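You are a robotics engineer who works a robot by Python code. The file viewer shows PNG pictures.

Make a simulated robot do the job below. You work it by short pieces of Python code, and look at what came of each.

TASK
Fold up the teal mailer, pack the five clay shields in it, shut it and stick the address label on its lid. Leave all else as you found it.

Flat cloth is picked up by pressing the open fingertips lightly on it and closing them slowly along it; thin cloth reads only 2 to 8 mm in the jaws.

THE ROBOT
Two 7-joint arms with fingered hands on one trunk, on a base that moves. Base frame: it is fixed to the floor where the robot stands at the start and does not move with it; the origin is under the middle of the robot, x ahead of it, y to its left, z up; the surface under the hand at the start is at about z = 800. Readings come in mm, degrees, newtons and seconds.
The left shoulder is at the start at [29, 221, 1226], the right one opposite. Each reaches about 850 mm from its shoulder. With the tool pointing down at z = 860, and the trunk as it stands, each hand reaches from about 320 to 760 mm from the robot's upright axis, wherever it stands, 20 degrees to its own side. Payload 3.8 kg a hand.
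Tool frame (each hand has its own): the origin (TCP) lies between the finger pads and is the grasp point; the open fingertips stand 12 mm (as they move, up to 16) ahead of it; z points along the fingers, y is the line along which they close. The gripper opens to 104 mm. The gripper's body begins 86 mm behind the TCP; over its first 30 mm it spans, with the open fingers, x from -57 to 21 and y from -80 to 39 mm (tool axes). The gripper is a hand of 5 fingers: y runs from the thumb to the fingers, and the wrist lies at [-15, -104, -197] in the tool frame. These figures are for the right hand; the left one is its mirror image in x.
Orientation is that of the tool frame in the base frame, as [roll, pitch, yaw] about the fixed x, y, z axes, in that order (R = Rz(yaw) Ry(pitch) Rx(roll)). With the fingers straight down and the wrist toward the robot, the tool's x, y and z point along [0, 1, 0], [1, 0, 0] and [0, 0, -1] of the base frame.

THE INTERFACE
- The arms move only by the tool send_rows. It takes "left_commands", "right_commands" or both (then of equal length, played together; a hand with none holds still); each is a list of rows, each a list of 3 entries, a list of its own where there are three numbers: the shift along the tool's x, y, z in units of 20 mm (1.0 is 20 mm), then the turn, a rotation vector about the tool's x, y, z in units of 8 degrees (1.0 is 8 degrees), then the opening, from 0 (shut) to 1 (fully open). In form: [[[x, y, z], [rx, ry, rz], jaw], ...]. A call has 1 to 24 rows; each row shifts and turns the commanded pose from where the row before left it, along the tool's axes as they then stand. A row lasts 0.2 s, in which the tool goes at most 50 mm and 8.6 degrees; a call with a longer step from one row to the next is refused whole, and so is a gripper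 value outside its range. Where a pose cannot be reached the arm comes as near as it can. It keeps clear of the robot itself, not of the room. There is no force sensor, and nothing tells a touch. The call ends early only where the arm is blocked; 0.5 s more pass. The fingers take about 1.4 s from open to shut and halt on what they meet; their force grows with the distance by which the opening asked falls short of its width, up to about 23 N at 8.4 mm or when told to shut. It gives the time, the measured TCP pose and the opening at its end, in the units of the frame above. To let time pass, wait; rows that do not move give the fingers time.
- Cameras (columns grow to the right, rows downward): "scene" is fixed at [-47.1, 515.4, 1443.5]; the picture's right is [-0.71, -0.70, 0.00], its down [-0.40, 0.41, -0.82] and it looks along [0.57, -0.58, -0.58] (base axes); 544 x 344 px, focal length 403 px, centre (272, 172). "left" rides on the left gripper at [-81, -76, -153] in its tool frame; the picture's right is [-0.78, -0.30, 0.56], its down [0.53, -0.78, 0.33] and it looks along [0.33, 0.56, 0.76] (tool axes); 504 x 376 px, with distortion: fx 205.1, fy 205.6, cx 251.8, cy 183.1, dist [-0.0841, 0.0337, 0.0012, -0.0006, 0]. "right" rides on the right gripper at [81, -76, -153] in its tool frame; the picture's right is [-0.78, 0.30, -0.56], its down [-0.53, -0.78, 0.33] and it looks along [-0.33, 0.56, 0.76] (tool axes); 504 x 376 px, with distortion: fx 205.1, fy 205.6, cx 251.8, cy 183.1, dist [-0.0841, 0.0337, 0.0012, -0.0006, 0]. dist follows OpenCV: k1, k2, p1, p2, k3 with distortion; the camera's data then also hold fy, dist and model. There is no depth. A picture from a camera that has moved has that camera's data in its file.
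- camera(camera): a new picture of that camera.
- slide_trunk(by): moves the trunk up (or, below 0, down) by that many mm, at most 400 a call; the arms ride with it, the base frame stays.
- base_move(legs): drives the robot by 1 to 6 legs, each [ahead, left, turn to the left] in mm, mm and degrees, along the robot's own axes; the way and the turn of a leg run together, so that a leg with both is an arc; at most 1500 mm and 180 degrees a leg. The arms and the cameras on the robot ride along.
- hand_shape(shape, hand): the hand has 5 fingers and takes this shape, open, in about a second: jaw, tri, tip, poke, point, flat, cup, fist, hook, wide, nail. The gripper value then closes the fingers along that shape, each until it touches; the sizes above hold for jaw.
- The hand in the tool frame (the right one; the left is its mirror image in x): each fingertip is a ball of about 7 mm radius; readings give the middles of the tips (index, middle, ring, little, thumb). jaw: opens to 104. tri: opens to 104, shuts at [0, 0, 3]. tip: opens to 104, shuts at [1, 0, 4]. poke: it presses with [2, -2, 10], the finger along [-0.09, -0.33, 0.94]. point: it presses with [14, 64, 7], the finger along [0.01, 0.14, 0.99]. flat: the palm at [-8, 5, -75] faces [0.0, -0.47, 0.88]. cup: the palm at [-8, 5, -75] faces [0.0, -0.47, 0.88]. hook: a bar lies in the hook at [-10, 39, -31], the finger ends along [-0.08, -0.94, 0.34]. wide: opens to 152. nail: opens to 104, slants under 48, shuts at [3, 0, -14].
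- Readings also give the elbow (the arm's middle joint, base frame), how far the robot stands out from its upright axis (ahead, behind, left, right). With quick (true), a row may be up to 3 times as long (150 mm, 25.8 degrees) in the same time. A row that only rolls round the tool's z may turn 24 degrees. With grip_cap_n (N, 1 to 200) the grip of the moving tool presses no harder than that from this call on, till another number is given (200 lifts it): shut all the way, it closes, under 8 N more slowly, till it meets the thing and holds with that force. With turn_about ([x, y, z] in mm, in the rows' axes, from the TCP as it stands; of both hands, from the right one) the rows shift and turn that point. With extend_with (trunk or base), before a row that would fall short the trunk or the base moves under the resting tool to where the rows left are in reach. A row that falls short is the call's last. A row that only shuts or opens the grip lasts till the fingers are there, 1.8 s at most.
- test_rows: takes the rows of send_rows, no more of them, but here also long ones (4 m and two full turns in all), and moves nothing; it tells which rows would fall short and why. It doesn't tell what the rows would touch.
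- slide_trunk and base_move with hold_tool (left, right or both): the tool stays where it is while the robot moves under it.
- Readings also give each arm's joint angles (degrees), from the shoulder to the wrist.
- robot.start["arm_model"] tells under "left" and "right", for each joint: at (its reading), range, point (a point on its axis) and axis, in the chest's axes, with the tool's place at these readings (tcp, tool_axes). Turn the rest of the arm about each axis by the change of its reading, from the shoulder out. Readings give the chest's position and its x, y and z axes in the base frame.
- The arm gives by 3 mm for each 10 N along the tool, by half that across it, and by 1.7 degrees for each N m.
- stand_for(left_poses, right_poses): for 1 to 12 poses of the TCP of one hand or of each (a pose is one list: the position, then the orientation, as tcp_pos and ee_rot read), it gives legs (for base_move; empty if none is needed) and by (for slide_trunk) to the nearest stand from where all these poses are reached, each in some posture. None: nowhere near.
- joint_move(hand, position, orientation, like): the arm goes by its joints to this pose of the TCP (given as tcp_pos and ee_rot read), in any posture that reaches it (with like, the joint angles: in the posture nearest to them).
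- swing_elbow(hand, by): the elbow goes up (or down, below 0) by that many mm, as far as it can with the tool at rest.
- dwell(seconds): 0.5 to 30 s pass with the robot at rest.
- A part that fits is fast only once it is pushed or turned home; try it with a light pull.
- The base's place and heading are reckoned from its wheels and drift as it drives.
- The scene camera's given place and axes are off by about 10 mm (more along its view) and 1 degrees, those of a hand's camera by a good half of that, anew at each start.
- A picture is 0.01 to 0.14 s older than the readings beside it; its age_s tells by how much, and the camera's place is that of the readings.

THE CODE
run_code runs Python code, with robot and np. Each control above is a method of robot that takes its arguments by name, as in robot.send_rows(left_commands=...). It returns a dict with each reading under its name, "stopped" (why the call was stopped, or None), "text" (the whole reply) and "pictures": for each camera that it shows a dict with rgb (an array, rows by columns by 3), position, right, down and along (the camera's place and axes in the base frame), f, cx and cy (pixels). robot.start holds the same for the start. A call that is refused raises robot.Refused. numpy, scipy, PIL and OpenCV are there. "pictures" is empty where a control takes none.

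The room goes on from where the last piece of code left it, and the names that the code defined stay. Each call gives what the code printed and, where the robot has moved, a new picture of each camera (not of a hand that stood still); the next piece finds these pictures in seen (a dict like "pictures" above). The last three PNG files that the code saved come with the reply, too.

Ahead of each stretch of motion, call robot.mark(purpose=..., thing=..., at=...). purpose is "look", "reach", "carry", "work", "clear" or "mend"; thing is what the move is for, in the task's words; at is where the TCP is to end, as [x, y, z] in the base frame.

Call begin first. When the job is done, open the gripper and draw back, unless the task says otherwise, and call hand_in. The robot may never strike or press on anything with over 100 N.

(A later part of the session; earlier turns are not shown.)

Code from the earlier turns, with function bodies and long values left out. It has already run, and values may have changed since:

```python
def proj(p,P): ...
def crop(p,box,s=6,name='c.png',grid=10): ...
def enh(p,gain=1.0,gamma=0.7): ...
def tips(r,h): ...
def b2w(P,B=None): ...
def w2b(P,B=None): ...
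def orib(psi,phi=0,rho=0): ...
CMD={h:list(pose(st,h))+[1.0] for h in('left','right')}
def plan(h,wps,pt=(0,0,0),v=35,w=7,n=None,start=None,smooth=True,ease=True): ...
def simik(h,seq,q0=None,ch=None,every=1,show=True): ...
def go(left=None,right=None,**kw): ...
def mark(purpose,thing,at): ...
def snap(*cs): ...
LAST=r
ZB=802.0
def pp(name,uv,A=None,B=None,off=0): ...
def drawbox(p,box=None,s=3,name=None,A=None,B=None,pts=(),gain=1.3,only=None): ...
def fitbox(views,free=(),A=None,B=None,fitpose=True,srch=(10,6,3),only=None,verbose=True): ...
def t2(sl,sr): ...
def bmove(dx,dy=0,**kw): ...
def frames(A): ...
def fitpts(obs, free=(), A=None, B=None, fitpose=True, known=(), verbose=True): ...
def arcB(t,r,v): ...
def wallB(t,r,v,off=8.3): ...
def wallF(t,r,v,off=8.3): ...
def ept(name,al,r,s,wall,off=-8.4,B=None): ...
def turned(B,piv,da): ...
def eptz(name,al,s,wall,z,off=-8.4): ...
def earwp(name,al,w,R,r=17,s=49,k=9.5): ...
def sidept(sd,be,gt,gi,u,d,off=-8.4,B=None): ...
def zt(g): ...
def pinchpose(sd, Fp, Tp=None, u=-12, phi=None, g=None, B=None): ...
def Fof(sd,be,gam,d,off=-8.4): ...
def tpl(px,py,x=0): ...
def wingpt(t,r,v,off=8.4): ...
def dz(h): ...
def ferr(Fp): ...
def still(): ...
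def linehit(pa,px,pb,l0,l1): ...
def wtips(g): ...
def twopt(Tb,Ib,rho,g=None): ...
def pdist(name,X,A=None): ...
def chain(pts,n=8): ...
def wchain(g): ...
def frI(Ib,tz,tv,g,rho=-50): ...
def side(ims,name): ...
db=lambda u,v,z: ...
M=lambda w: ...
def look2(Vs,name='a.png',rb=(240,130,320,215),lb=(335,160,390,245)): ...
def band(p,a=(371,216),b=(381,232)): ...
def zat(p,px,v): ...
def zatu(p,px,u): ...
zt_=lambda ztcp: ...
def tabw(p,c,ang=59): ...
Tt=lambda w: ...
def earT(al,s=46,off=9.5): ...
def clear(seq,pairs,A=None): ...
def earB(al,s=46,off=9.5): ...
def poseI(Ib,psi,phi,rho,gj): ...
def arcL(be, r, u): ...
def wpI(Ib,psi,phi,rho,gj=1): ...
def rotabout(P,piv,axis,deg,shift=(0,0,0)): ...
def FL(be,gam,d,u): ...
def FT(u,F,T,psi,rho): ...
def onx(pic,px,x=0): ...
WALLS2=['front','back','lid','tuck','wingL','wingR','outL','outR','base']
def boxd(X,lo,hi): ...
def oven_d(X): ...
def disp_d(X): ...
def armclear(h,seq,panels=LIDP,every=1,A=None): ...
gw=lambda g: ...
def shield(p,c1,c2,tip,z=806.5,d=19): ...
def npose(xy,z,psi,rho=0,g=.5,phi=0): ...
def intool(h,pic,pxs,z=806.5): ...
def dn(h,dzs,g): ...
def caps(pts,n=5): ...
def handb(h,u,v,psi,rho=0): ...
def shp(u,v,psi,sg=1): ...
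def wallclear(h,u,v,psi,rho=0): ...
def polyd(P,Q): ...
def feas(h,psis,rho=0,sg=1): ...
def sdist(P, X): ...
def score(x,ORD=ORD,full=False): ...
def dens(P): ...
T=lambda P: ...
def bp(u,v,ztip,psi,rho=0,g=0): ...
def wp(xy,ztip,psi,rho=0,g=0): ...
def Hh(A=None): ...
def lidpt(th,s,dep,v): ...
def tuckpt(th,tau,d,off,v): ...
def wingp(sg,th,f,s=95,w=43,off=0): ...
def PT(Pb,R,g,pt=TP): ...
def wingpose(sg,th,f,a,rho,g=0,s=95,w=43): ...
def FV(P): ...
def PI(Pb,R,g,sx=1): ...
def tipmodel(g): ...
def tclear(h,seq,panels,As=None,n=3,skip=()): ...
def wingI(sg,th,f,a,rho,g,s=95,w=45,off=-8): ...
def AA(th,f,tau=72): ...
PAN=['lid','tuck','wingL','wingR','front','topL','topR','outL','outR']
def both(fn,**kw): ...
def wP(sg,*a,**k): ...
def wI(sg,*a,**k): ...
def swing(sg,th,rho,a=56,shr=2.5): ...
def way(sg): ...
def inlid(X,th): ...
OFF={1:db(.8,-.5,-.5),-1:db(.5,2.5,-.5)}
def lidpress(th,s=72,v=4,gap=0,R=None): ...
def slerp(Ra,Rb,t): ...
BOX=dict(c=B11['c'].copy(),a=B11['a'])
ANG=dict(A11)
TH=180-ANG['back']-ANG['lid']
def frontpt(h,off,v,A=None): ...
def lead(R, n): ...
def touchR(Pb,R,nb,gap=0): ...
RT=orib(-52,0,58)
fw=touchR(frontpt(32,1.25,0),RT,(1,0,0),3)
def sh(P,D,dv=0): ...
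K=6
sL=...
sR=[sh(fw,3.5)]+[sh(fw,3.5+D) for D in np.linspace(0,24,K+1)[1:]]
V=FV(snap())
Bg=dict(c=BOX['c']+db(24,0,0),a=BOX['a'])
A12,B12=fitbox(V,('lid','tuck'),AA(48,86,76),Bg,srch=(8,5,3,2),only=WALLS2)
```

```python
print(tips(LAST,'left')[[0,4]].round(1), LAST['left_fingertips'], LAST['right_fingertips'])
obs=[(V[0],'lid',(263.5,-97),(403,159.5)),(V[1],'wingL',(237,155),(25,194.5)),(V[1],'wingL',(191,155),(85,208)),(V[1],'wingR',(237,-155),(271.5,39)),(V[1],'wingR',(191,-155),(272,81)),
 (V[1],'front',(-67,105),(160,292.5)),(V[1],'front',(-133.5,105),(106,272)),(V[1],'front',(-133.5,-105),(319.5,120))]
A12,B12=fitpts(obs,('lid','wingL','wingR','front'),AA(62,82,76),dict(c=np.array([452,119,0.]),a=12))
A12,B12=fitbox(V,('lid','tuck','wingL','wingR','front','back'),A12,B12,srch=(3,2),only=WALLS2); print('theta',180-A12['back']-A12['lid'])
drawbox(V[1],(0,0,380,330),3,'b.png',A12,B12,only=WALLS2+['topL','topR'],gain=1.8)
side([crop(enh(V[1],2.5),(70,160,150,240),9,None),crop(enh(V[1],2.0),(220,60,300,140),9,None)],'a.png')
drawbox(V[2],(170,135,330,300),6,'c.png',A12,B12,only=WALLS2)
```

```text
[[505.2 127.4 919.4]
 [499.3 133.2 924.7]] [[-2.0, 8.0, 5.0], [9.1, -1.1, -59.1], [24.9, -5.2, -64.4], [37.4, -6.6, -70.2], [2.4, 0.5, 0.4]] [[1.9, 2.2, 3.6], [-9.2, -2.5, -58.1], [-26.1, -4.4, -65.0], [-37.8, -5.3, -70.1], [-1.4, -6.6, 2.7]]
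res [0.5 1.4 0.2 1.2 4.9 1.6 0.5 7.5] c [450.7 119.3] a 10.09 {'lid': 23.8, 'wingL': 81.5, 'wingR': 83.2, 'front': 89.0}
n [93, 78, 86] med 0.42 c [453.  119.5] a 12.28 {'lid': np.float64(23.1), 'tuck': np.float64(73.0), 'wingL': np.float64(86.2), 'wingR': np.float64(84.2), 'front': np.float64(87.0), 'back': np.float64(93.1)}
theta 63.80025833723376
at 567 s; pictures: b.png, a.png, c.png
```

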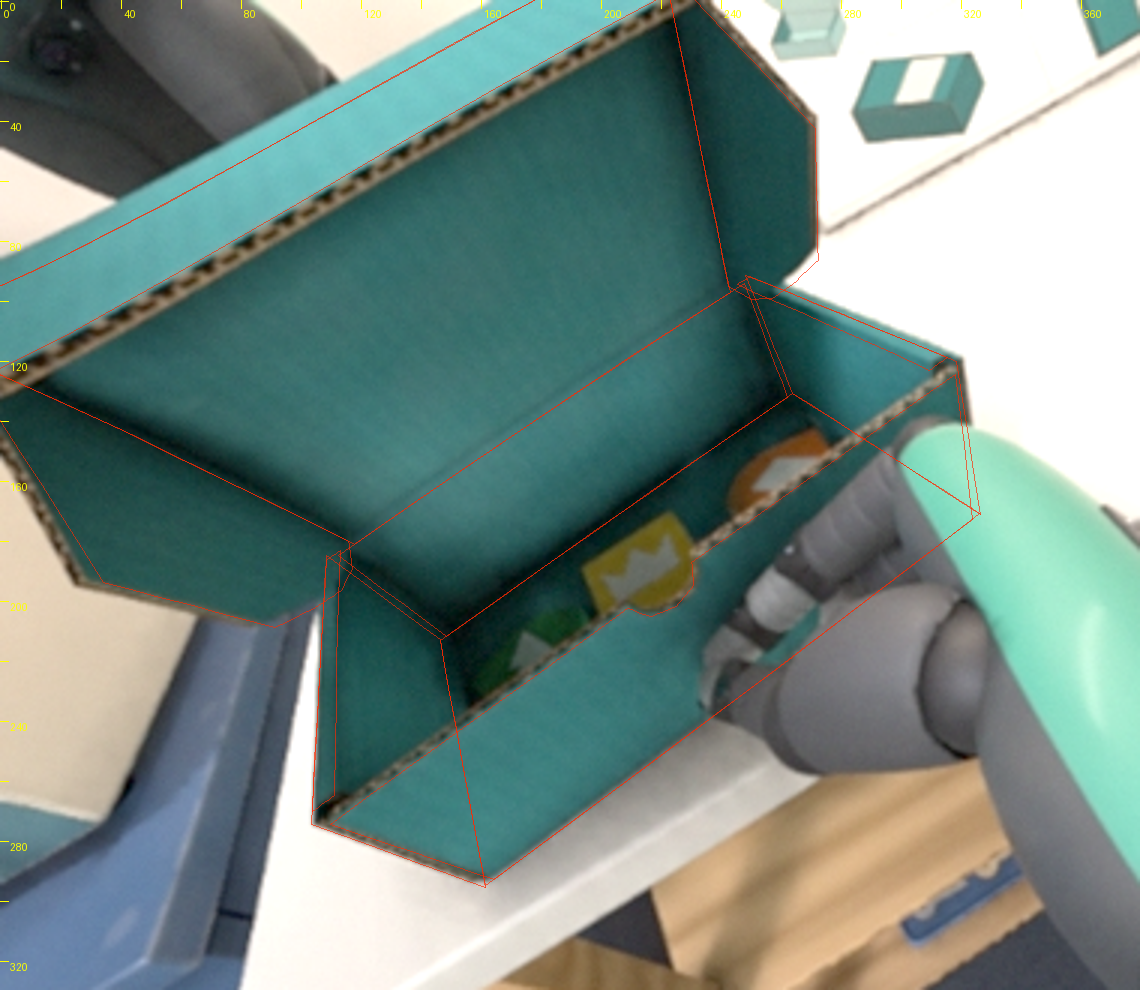

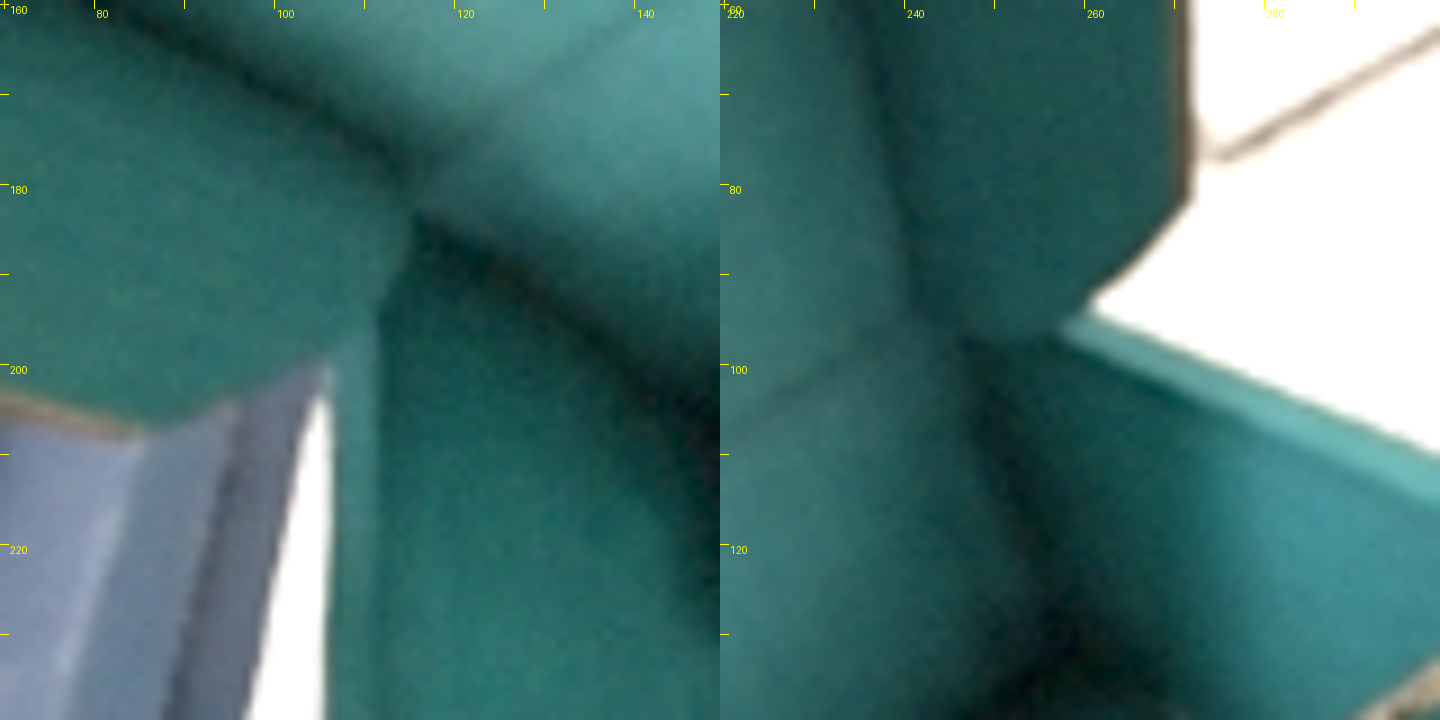

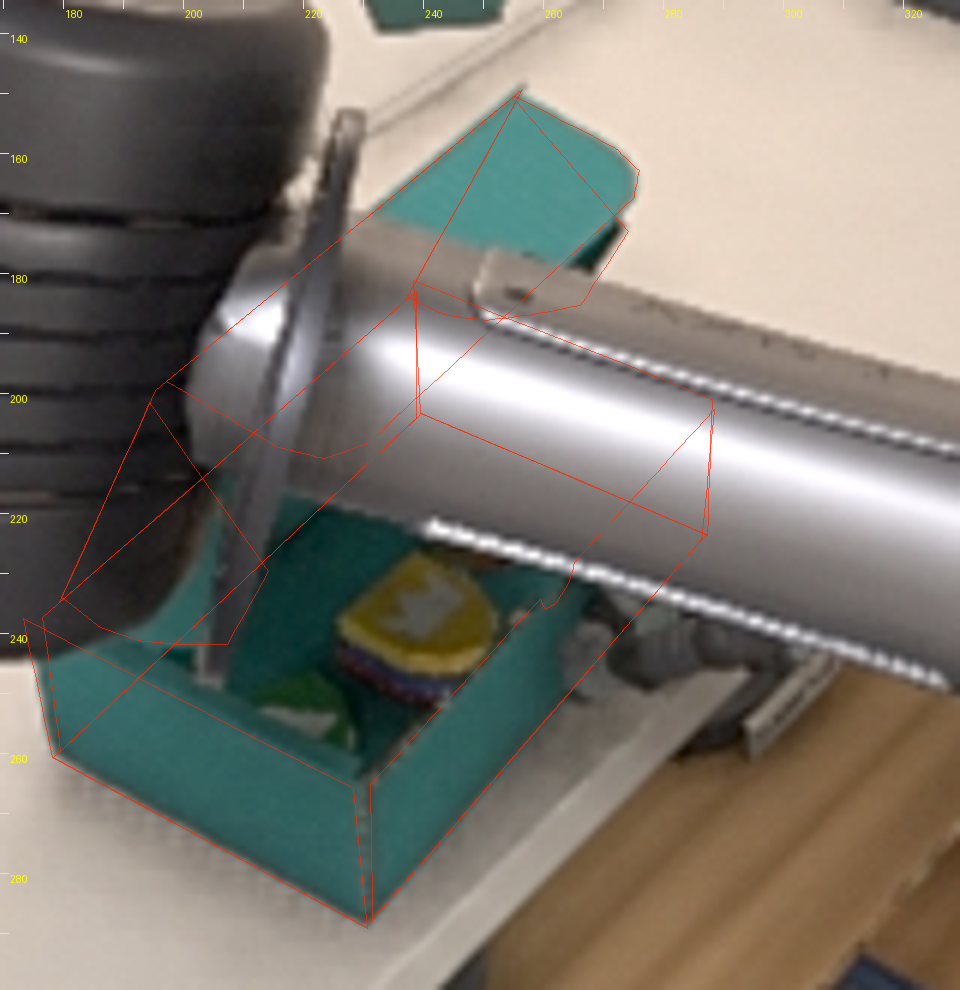

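```python
print(OFF)
BOX=dict(c=B12['c'].copy(),a=12.0); ANG=dict(A12,wingL=83,wingR=83,tuck=75); TH=180-ANG['back']-ANG['lid']
print('L meas',inlid(w2b(np.array(LAST['left_tcp_pos'])),TH),'cmd',inlid(w2b(CMD['left'][0]),TH),'zero',inlid(w2b(lidpress(TH,52,0,0)[0]),TH))
Lz=lidpress(TH,53,1,0)
pin=wingpose(-1,TH,83,75,73,.25,88,44)
pre=(pin[0]+db(-42,-2,0),pin[1],.25)
print(w2b(pin[0]).round(1))
sR=plan('right',[(b2w(np.array([-100,-12,850.])),CMD['right'][1],0),(b2w(np.array([-96,-75,905.])),slerp(CMD['right'][1],pin[1],.7),.2),pre],v=26)
sR=[tuple(CMD['right'])]+sR
sL=plan('left',[Lz],n=2)
tclear('right',sR+[pin],PAN,n=3); t2(sL,sR+[pin])
```

```text
{1: array([ 0.88232202, -0.33392791, -0.5       ]), -1: array([-0.79379885,  1.3674368 ,  1.        ])}
L meas [ 58.6 -11.    1.7] cmd [55.2 -7.7  2.6] zero [ 54.3 -17.3   0.7]
[ -18.7 -103.4  928.3]
0 [-78.  -3. 835.] 0.00 [(-6, 'idx', 'front'), (-5, 'curl', 'front'), (3, 'th', 'front')]
1 [-88.  -5. 840.] 0.00 [(4, 'idx', 'front'), (6, 'curl', 'front'), (13, 'th', 'front')]
2 [-101.  -16.  854.] 0.02 [(15, 'idx', 'front'), (19, 'curl', 'front'), (25, 'th', 'front')]
3 [-102.  -34.  870.] 0.07 [(14, 'idx', 'front'), (24, 'curl', 'front'), (26, 'th', 'front')]
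4 [-101.  -52.  886.] 0.13 [(19, 'idx', 'front'), (29, 'th', 'front'), (32, 'curl', 'front')]
5 [-98. -70. 901.] 0.18 [(28, 'idx', 'front'), (35, 'th', 'front'), (36, 'idx', 'topR')]
6 [-88. -86. 914.] 0.22 [(38, 'idx', 'front'), (39, 'idx', 'outR'), (39, 'idx', 'topR')]
7 [ -70. -100.  924.] 0.24 [(24, 'idx', 'wingR'), (39, 'th', 'wingR'), (45, 'th', 'tuck')]
8 [ -61. -105.  928.] 0.25 [(19, 'idx', 'wingR'), (27, 'th', 'wingR'), (39, 'th', 'tuck')]
9 [ -19. -103.  928.] 0.25 [(9, 'th', 'wingR'), (10, 'idx', 'wingR'), (11, 'curl', 'wingR')]
10 ['every row is in reach']
at 567 s; pictures: scene
```

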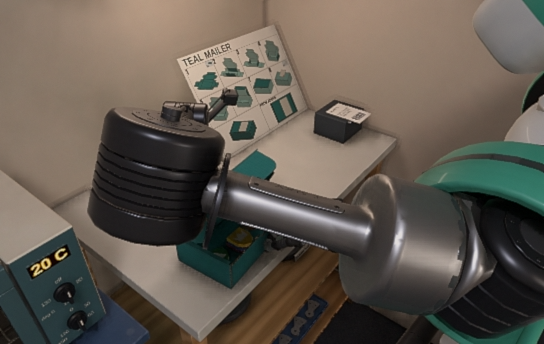

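```python
Lz=lidpress(TH,54,1,-.7)
sL=plan('left',[Lz],n=2)
sR2=[tuple(CMD['right'])]+sR
mark('mend','right wing of the lid, caught on the wall top',pin[0])
r=go(sL,sR2)
V=FV(snap())
A13,B13=fitbox(V,('lid','tuck','wingL','wingR'),ANG,BOX,srch=(5,3,2),only=WALLS2); print('theta',180-A13['back']-A13['lid'])
drawbox(V[1],(60,60,380,376),3,'b.png',A13,B13,only=WALLS2+['topL','topR'],gain=1.8)
```

```text
left t 569.7 tcp [504.2 130.4 927.4] err [-0.6 -1.8  1.1] rot [-0.1  0.2  0. ] gap 0.0 q [-62. 140.  54.  90. 103. -46.  49.] elb [ 214.  391. 1244.]
right t 569.7 tcp [415.6   1.6 928.5] err [ 0.  -2.1  0.2] rot [ 0.1 -0.2 -0.2] gap 26.3 q [ 27.  20. -68. 118. -48. -89. 154.] elb [  93. -299.  910.]
["left joints allow a turn about the tool's z of: [50.0, -30.0]", "right joints allow a turn about the tool's z of: [80.0, -220.0]"]
n [98, 63, 93] med 0.63 c [453.7 119.5] a 13.27 {'lid': np.float64(21.3), 'tuck': np.float64(75.6), 'wingL': np.float64(96.3), 'wingR': np.float64(83.0)}
theta 65.51268888234003
at 570 s; pictures: scene, right, left, b.png
```

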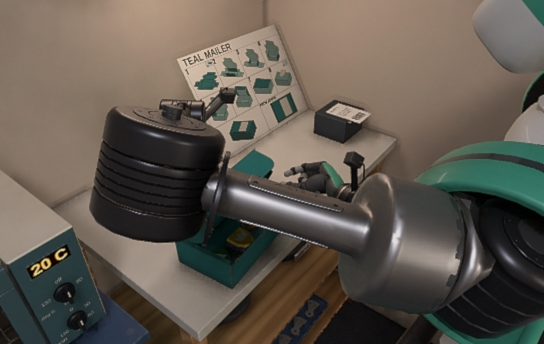

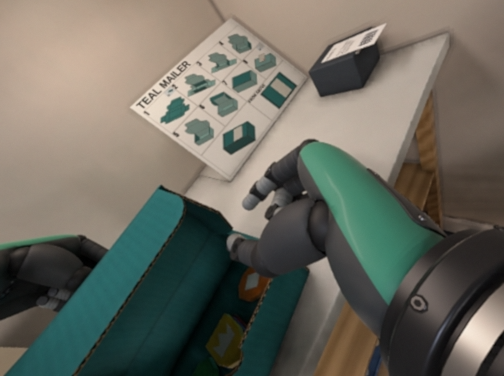

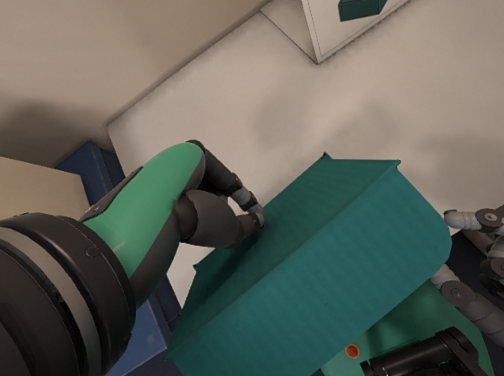

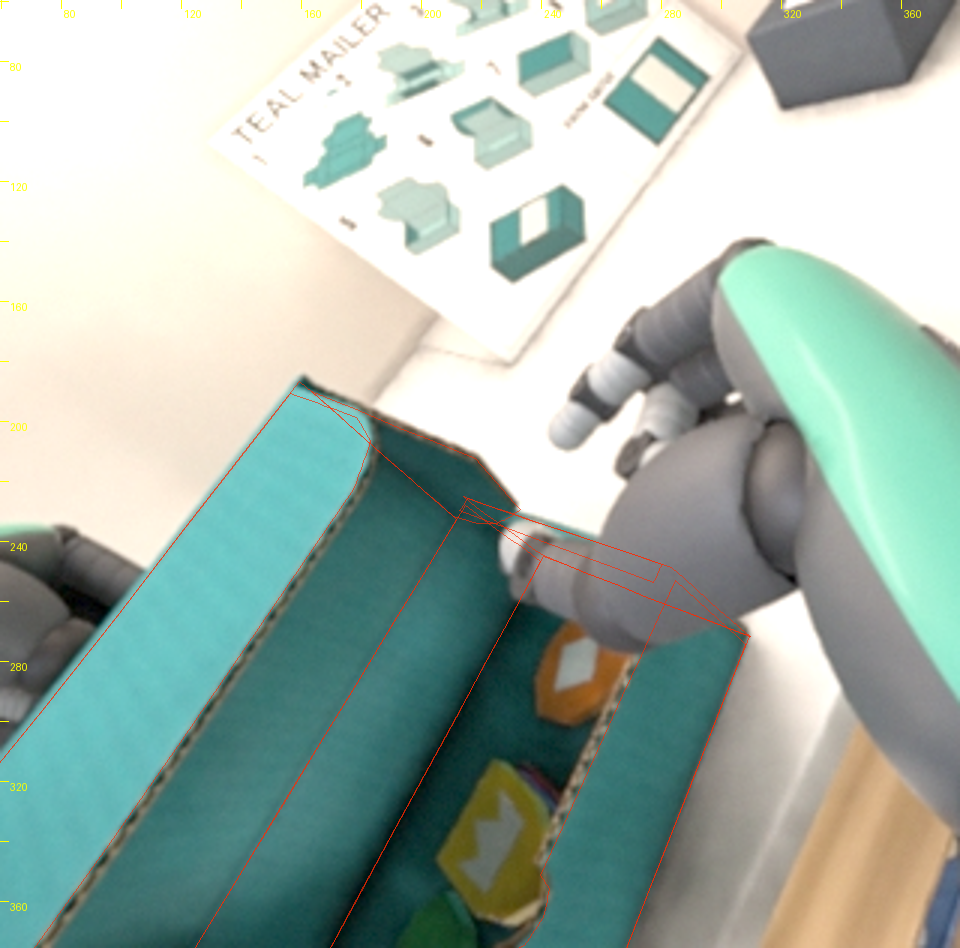

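```python
BOX=dict(c=B13['c'].copy(),a=13.0); ANG=dict(A13,wingL=82,wingR=83,tuck=75.5); TH=180-ANG['back']-ANG['lid']
pin=wP(-1,TH,83,75,73,.25,88,44)
sR=plan('right',[pin],v=16); sR+=[(pin[0],pin[1],0)]
RW=orib(0,-10,-32)
def touchL(Pb,R,nb,gap=0):
    n=db(*nb); n=n/np.linalg.norm(n); c=[np.array(x,float) for x in ((-1.5,4.5,4),(1,-5.5,3.5))]; k=max(c,key=lambda x:(R@x)@n); return (b2w(Pb)-n*(7.3+gap)-R@k,R,0)
def Lw(th,f,gap=0,s=92,w=38): return touchL(wingp(1,th,f,s,w,-1.25),RW,(0,-1,0),gap)
print(w2b(Lw(TH,82)[0]).round(1),w2b(Lw(TH,93)[0]).round(1),w2b(Lw(47,93)[0]).round(1))
l0=w2b(CMD['left'][0])
sL=plan('left',[(b2w(l0+[16,25,8]),CMD['left'][1],0),(b2w(np.array([62,112,936.])),slerp(CMD['left'][1],RW,.7),0),(b2w(np.array([15,130,936.])),RW,0),Lw(TH,82,2)],v=28)
tclear('left',sL+[Lw(TH,93),Lw(47,93)],PAN,[ANG]*len(sL)+[AA(TH,93,75),AA(47,93,75)],n=3)
armclear('left',sL+[Lw(TH,93),Lw(47,93)],panels=['lid','tuck'],every=2)
t2(sL+[Lw(TH,93),Lw(47,93)],None)
tclear('right',[pin,wP(-1,47,91,75,73,0,88,44)],PAN,[ANG,AA(48,90,75)],n=5)
```

```text
[-12.6 114.6 939.8] [-13.1 107.3 939.6] [-30.9 107.3 913. ]
0 [ 60.  10. 930.] 0.00 [(7, 'th', 'lid'), (16, 'idx', 'lid'), (30, 'th', 'tuck')]
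1 [ 70.  33. 935.] 0.00 [(18, 'th', 'lid'), (27, 'idx', 'lid'), (40, 'th', 'tuck')]
2 [ 72.  58. 935.] 0.00 [(20, 'th', 'lid'), (30, 'idx', 'lid'), (38, 'th', 'wingL')]
3 [ 71.  84. 936.] 0.00 [(19, 'th', 'lid'), (22, 'th', 'wingL'), (29, 'idx', 'lid')]
4 [ 65. 108. 936.] 0.00 [(16, 'th', 'lid'), (16, 'th', 'wingL'), (25, 'idx', 'lid')]
5 [ 45. 120. 936.] 0.00 [(14, 'th', 'lid'), (14, 'th', 'wingL'), (16, 'idx', 'lid')]
6 [ 21. 128. 936.] 0.00 [(18, 'idx', 'wingL'), (19, 'th', 'wingL'), (20, 'idx', 'lid')]
7 [ -3. 124. 938.] 0.00 [(11, 'idx', 'wingL'), (12, 'th', 'wingL'), (25, 'idx', 'lid')]
8 [-13. 117. 940.] 0.00 [(3, 'idx', 'wingL'), (3, 'th', 'wingL'), (20, 'idx', 'lid')]
9 [-13. 107. 940.] 0.00 [(0, 'idx', 'wingL'), (3, 'th', 'wingL'), (11, 'idx', 'lid')]
10 [-31. 107. 913.] 0.00 [(0, 'idx', 'wingL'), (3, 'th', 'wingL'), (11, 'idx', 'lid')]
0 [510. 143. 930.] e0.0 q [-62. 139.  55.  89. 104. -46.  46.] [((3, 'lid'), 'th'), ((16, 'lid'), 'fing'), ((39, 'tuck'), 'wrist')]
2 [511. 192. 935.] e0.0 q [-61. 130.  54.  92. 104. -44.  43.] [((16, 'lid'), 'th'), ((30, 'lid'), 'fing'), ((46, 'lid'), 'wrist')]
4 [493. 239. 936.] e0.0 q [-59. 116.  52.  99. 102. -38.  43.] [((12, 'lid'), 'th'), ((25, 'lid'), 'fing'), ((59, 'lid'), 'body')]
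6 [445. 249. 936.] e0.0 q [-55. 102.  48. 113.  91. -35.  52.] [((15, 'lid'), 'fing'), ((24, 'lid'), 'th'), ((56, 'oven'), 'body')]
8 [415. 230. 940.] e0.0 q [-53.  97.  48. 121.  82. -37.  61.] [((16, 'lid'), 'fing'), ((30, 'tuck'), 'th'), ((45, 'lid'), 'body')]
10 [399. 217. 913.] e0.0 q [-56.  97.  45. 124.  74. -34.  68.] [((23, 'lid'), 'fing'), ((33, 'lid'), 'body'), ((40, 'tuck'), 'th')]
11 ['every row is in reach']
0 [ -17. -102.  932.] 0.25 [(9, 'idx', 'wingR'), (11, 'curl', 'wingR'), (11, 'th', 'wingR'), (23, 'th', 'tuck'), (29, 'curl', 'outR')]
1 [-33. -96. 904.] 0.00 [(-5, 'idx', 'wingR'), (0, 'th', 'wingR'), (8, 'th', 'tuck'), (9, 'curl', 'wingR'), (10, 'curl', 'front')]
at 570 s; pictures: scene
```

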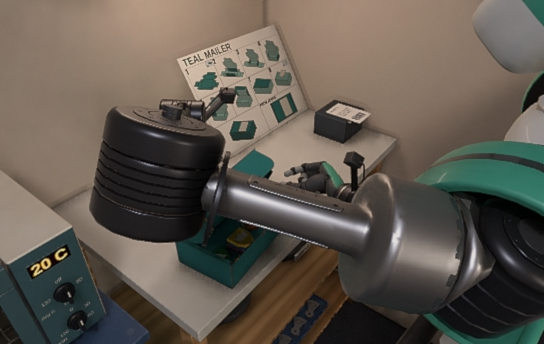

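```python
sLw=sL
r=go(None,sR,grip_cap_n=9)
print(LAST['right_fingertips'])
V=FV(snap())
A14,B14=fitbox(V,('lid','tuck'),ANG,BOX,srch=(4,3,2),only=WALLS2); print('theta',180-A14['back']-A14['lid'])
side([drawbox(V[1],(150,140,350,320),4,None,A14,B14,only=['wingR'],gain=1.8),drawbox(V[0],(340,130,504,310),4,None,A14,B14,only=['wingR'],gain=1.5)],'b.png')
print([inlid(w2b(t),TH) for t in tips(LAST,'right')[[0,4]]])
```

```text
left t 572.8 tcp [504.  130.3 927.3] err [-0.8 -1.9  1. ] rot [-0.   0.2  0. ] gap 0.0 q [-62. 140.  54.  90. 103. -46.  49.] elb [ 214.  391. 1244.]
right t 572.8 tcp [458.9  14.3 933.3] err [-0.9 -2.   1.7] rot [-0.1 -0.  -0.2] gap 3.0 q [ 32.  17. -65. 111. -44. -85. 153.] elb [ 116. -281.  917.]
["right joints allow a turn about the tool's z of: [80.0, -360.0]"]
[[1.2, 7.4, 3.5], [-7.7, -3.4, -52.1], [-25.2, -6.7, -59.3], [-36.2, -7.4, -64.6], [1.4, -7.1, 2.3]]
n [93, 47, 86] med 0.51 c [452.4 119.2] a 13.04 {'lid': np.float64(20.4), 'tuck': np.float64(75.3)}
theta 66.44041300410068
[array([  90.9,   42.7, -109.8]), array([ 93.3,  46.8, -96.1])]
at 573 s; pictures: scene, right, b.png
```

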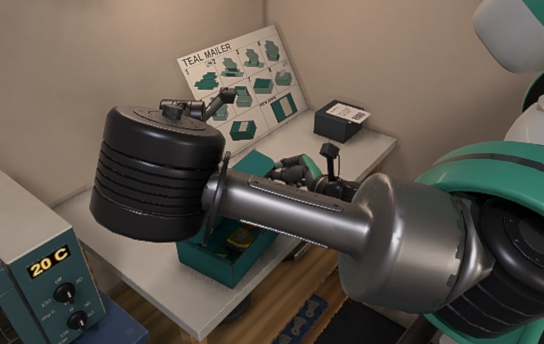

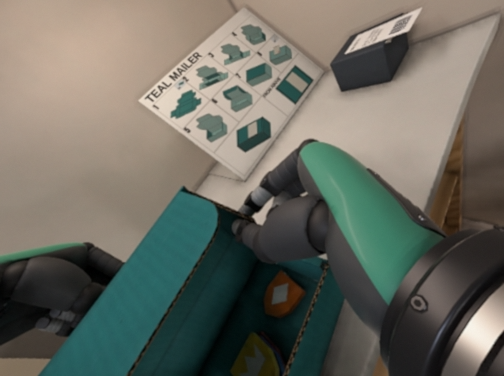

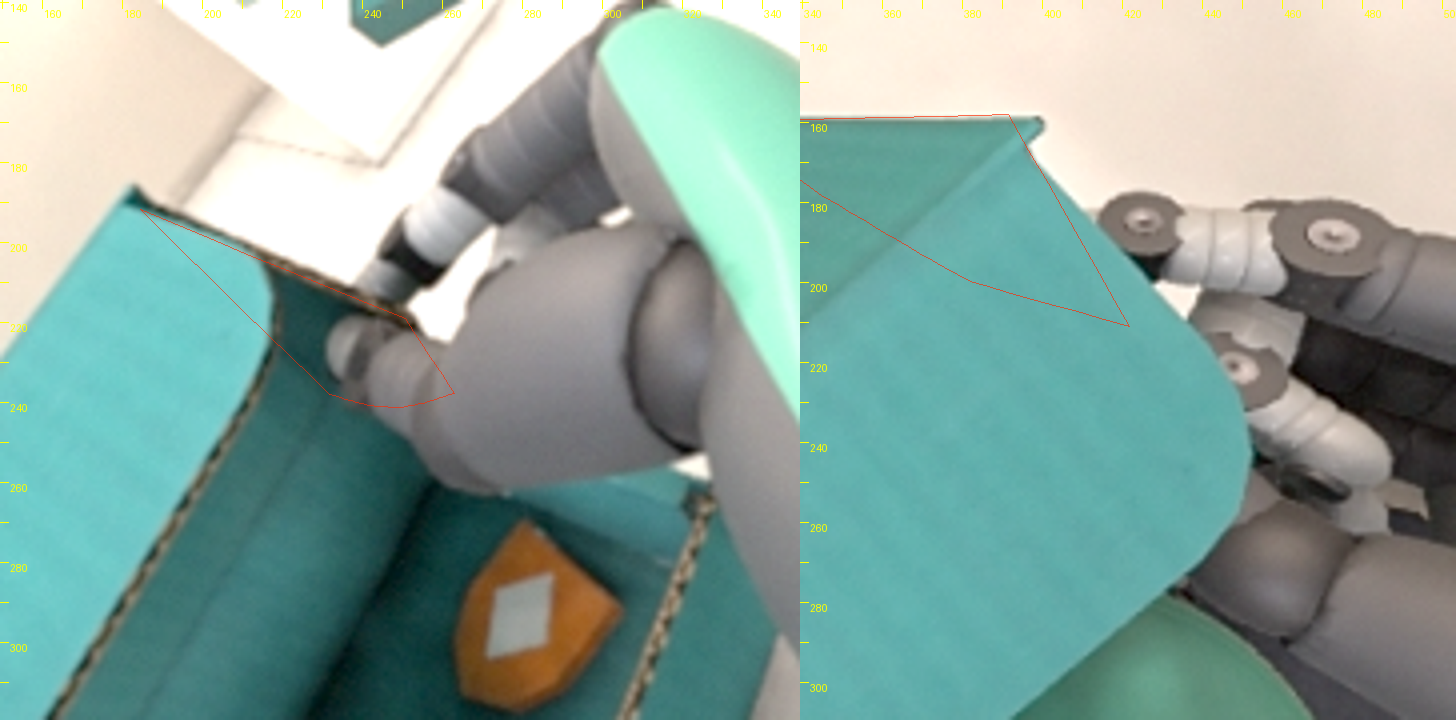

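```python
side([drawbox(V[2],(165,190,245,270),9,None,dict(A14,wingL=f),B14,only=['wingL','outL'],gain=1.8) for f in (82,60)],'b.png')
side([drawbox(V[0],(120,230,260,376),5,None,dict(A14,wingL=f),B14,only=['wingL','outL'],gain=1.8) for f in (82,60)],'a.png')
```

```text
at 573 s; pictures: b.png, a.png
```

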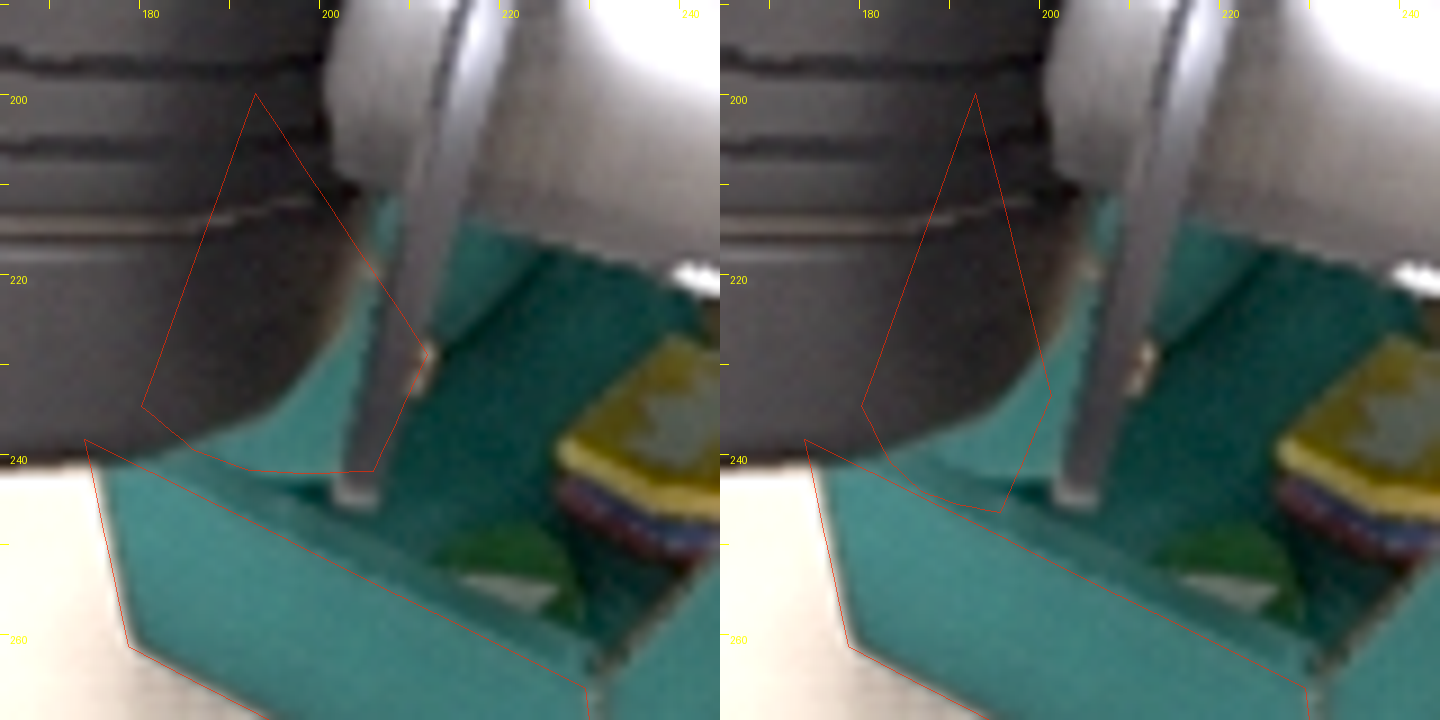

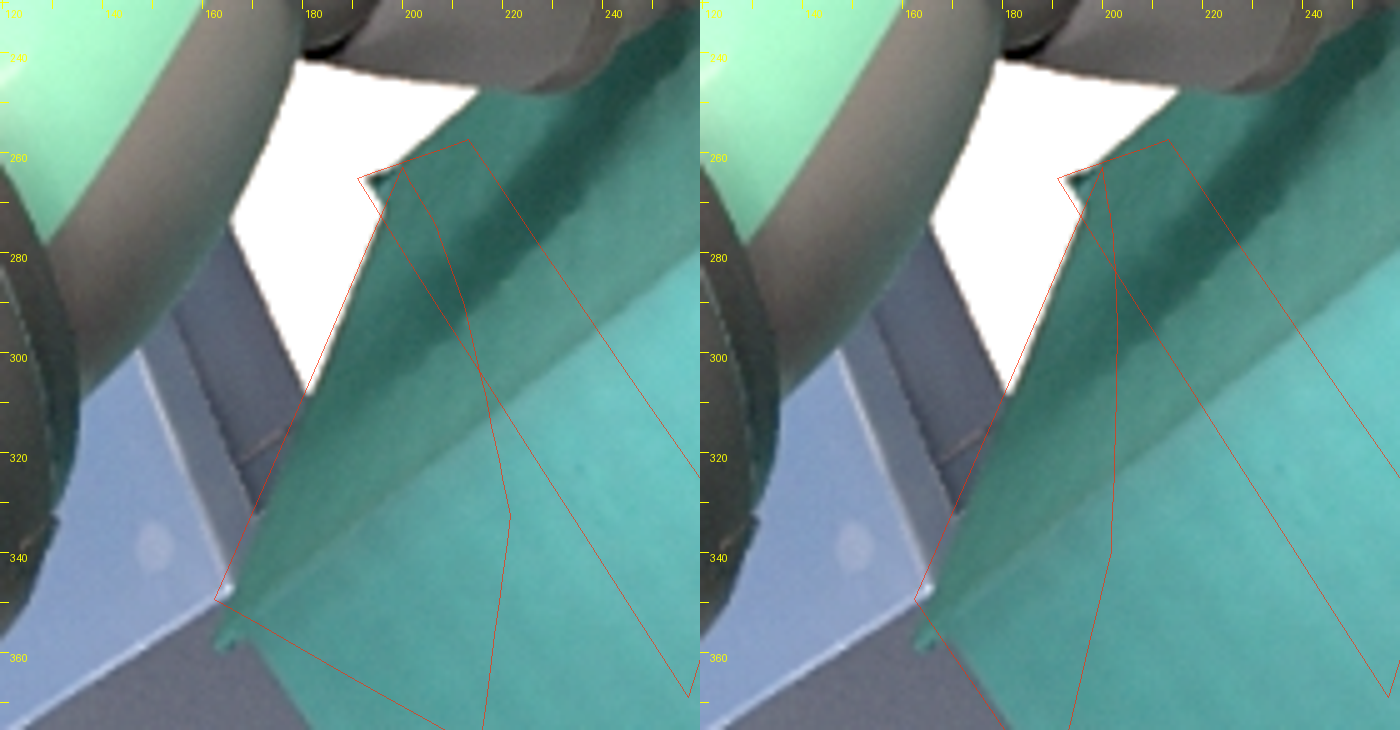

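```python
mark('mend','left wing of the lid, caught on the wall top',sLw[-1][0])
r=go(sLw,None)
V=FV(snap())
A14,B14=fitbox(V,('lid','tuck','wingL'),ANG,BOX,srch=(4,3,2),only=WALLS2); print('theta',180-A14['back']-A14['lid'])
drawbox(V[0],(120,100,450,376),3,'a.png',A14,B14,only=['wingL','outL','lid','topL'],gain=1.6)
print([inlid(w2b(t,B14),TH) for t in tips(LAST,'left')[[0,4]]])
```

```text
left t 575.1 tcp [415.5 229.  940.5] err [ 0.3 -1.2  0.7] rot [-0.2  0.   0.2] gap 0.0 q [-37. 100.  30. 121.  83. -33.  63.] elb [  52.  506. 1207.]
right t 575.1 tcp [458.6  14.2 933.7] err [-1.2 -2.1  2.1] rot [-0.  -0.1 -0.3] gap 3.0 q [ 32.  17. -65. 110. -44. -85. 154.] elb [ 120. -284.  923.]
["left joints allow a turn about the tool's z of: [10.0, -160.0]"]
n [159, 58, 159] med 0.36 c [450.7 119.4] a 13.26 {'lid': np.float64(20.3), 'tuck': np.float64(77.0), 'wingL': np.float64(80.1)}
theta 66.5547280280478
[array([ 90.2,  32.8, 109.8]), array([ 96.2,  39.6, 114. ])]
at 575 s; pictures: scene, left, a.png
```

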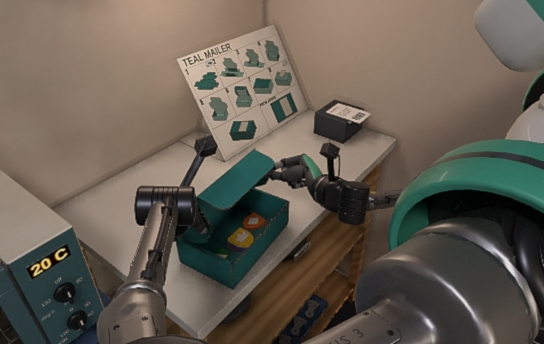

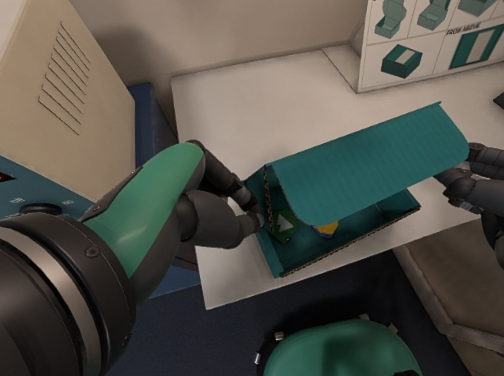

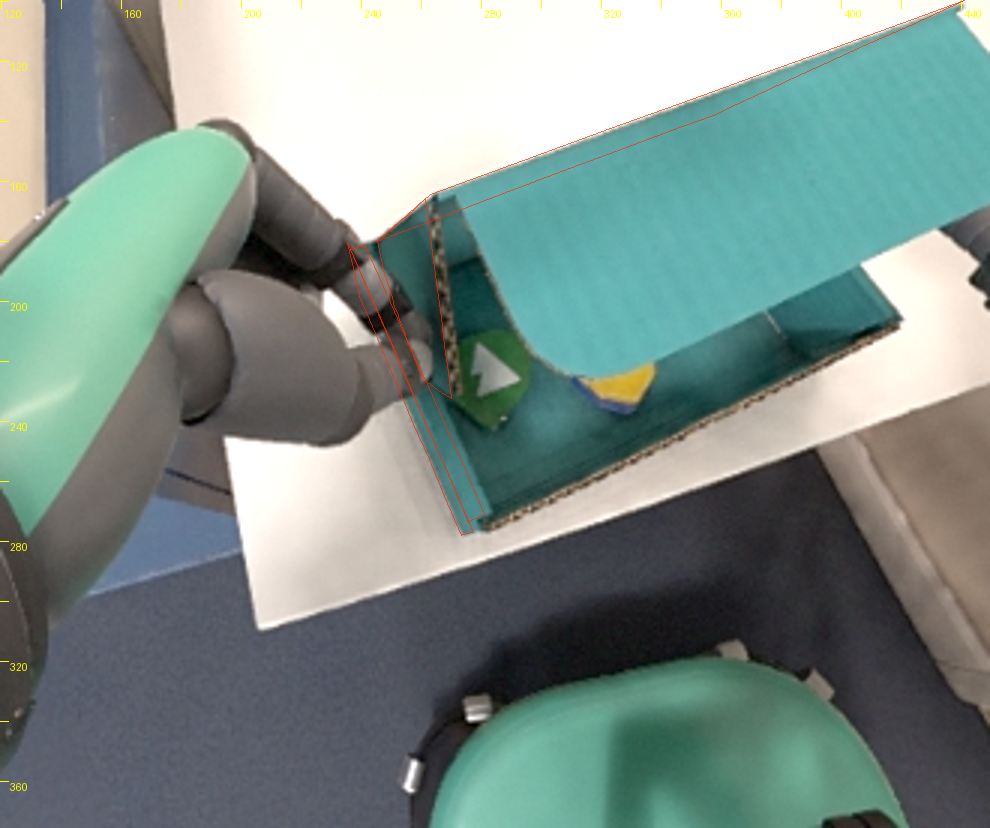

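```python
BOX=dict(c=B14['c'].copy(),a=B14['a']); ANG=dict(A14,wingL=81,wingR=83,tuck=76); TH=180-ANG['back']-ANG['lid']
def swingpose(h,th,dv,th0,base=None):
    p,R,g=base or CMD[h]; s,dep,v=inlid(w2b(p),th0); return (b2w(lidpt(th,s,dep,v+dv)),R,g)
prof=[(TH,.5),(TH-.5,1),(TH-3,1),(TH-6,1),(TH-9.5,1),(TH-13,1),(TH-16,1),(TH-18.5,1),(46,1)]
sL=[swingpose('left',t,-8*k,TH) for t,k in prof]; sR=[swingpose('right',t,6.3*k,TH) for t,k in prof]
tclear('right',sR[-1:],PAN,[AA(47,90,76)],n=6); tclear('left',sL[-1:],PAN,[AA(47,90,76)],n=4); t2(sL,sR)
mark('work','lid of the mailer: wings in and swing down',sR[-1][0])
r=go(sL,sR)
V=FV(snap())
A15,B15=fitbox(V,('lid','tuck'),AA(48,90,76),BOX,srch=(6,4,3,2),only=WALLS2); print('theta',180-A15['back']-A15['lid'])
drawbox(V[0],(180,80,480,330),4,'a.png',A15,B15,only=WALLS2,gain=1.6)
drawbox(V[2],(165,140,325,300),6,'c.png',A15,B15,only=WALLS2,gain=1.6)
```

```text
0 [-32. -96. 900.] 0.00 [(-4, 'idx', 'wingR'), (-1, 'th', 'wingR'), (8, 'curl', 'front'), (8, 'curl', 'outR'), (8, 'th', 'tuck'), (9, 'curl', 'topR')]
0 [-30. 108. 910.] 0.00 [(-1, 'idx', 'wingL'), (1, 'th', 'wingL'), (12, 'idx', 'lid'), (20, 'curl', 'lid')]
9 ['every row is in reach']
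left t 577.2 tcp [396.8 216.8 908.2] err [-0.3 -0.9 -1.6] rot [-0.2  0.1  0.2] gap 0.0 q [-40. 101.  27. 124.  73. -29.  71.] elb [  54.  504. 1203.]
right t 577.2 tcp [439.   16.4 900.8] err [-2.6 -2.   0.7] rot [ 0.  -0.2 -0.3] gap 2.9 q [ 28.  18. -68. 109. -48. -84. 158.] elb [  99. -285.  912.]
["left joints allow a turn about the tool's z of: [10.0, -160.0]", "right joints allow a turn about the tool's z of: [80.0, -360.0]"]
n [127, 62, 140] med 0.53 c [452.3 119.2] a 12.90 {'lid': np.float64(40.1), 'tuck': np.float64(72.7)}
theta 46.749054320348044
at 577 s; pictures: scene, right, left, a.png, c.png
```

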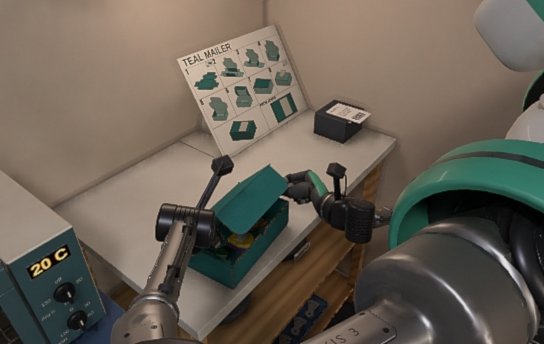

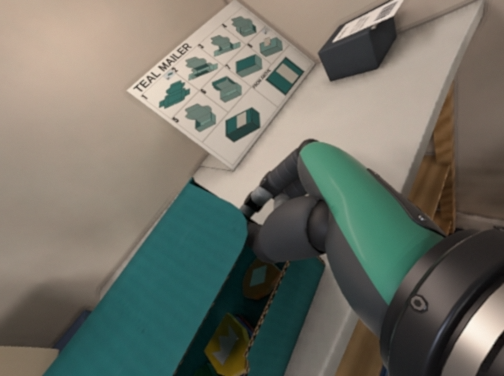

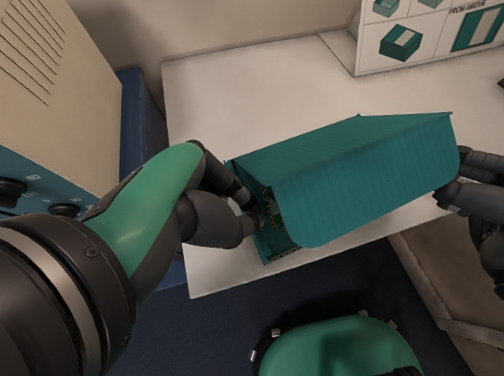

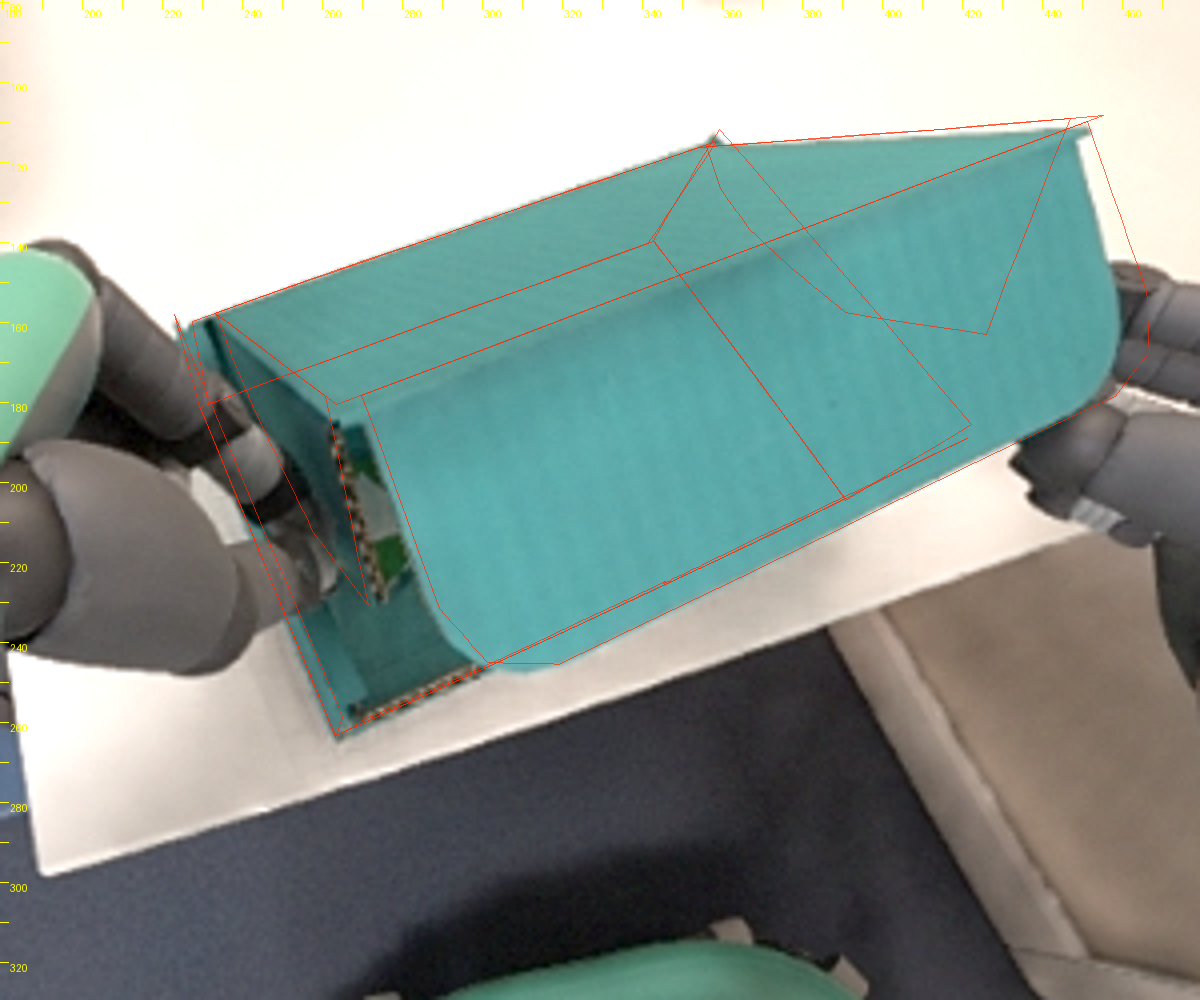

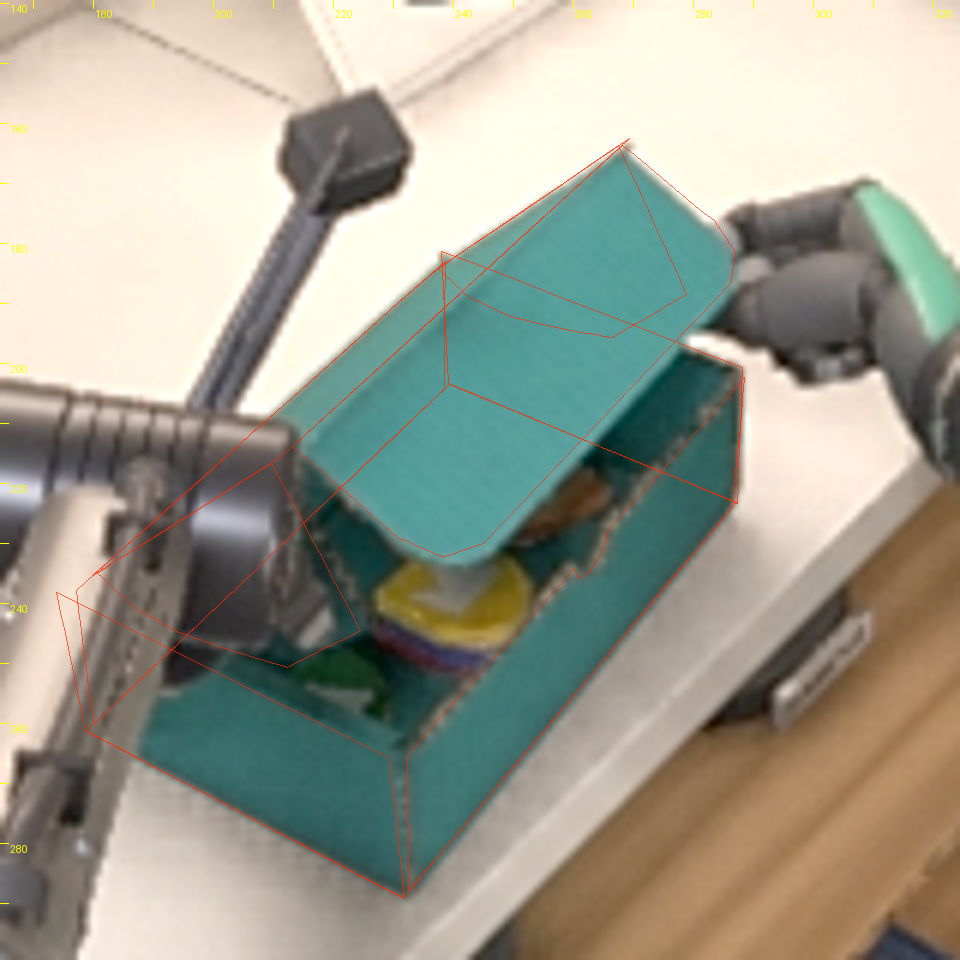

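```python
obs=[(V[0],'lid',(263.5,-97),(451.5,112.5)),(V[0],'lid',(263.5,97),(263,184.5)),(V[2],'lid',(263.5,-97),(269.5,164))]
A16,B16=fitbox(V,('lid','tuck','back'),dict(A15,lid=42,tuck=76),B15,srch=(4,3,2),only=WALLS2); print('theta',180-A16['back']-A16['lid'])
print([ (proj(p,pp(n,uv,A16,B16))-px).round(1) for p,n,uv,px in obs])
drawbox(V[0],(180,80,480,330),4,'a.png',A16,B16,only=WALLS2,gain=1.6)
drawbox(V[1],(20,150,360,376),3,'b.png',A16,B16,only=WALLS2,gain=1.6)
```

```text
n [130, 58, 138] med 0.29 c [451.1 119.8] a 13.29 {'lid': np.float64(41.6), 'tuck': np.float64(72.4), 'back': np.float64(91.8)}
theta 46.57143278287789
[array([ 2.3, -4.4]), array([-0.1, -2.8]), array([-0.6, -1.3])]
at 577 s; pictures: a.png, b.png
```

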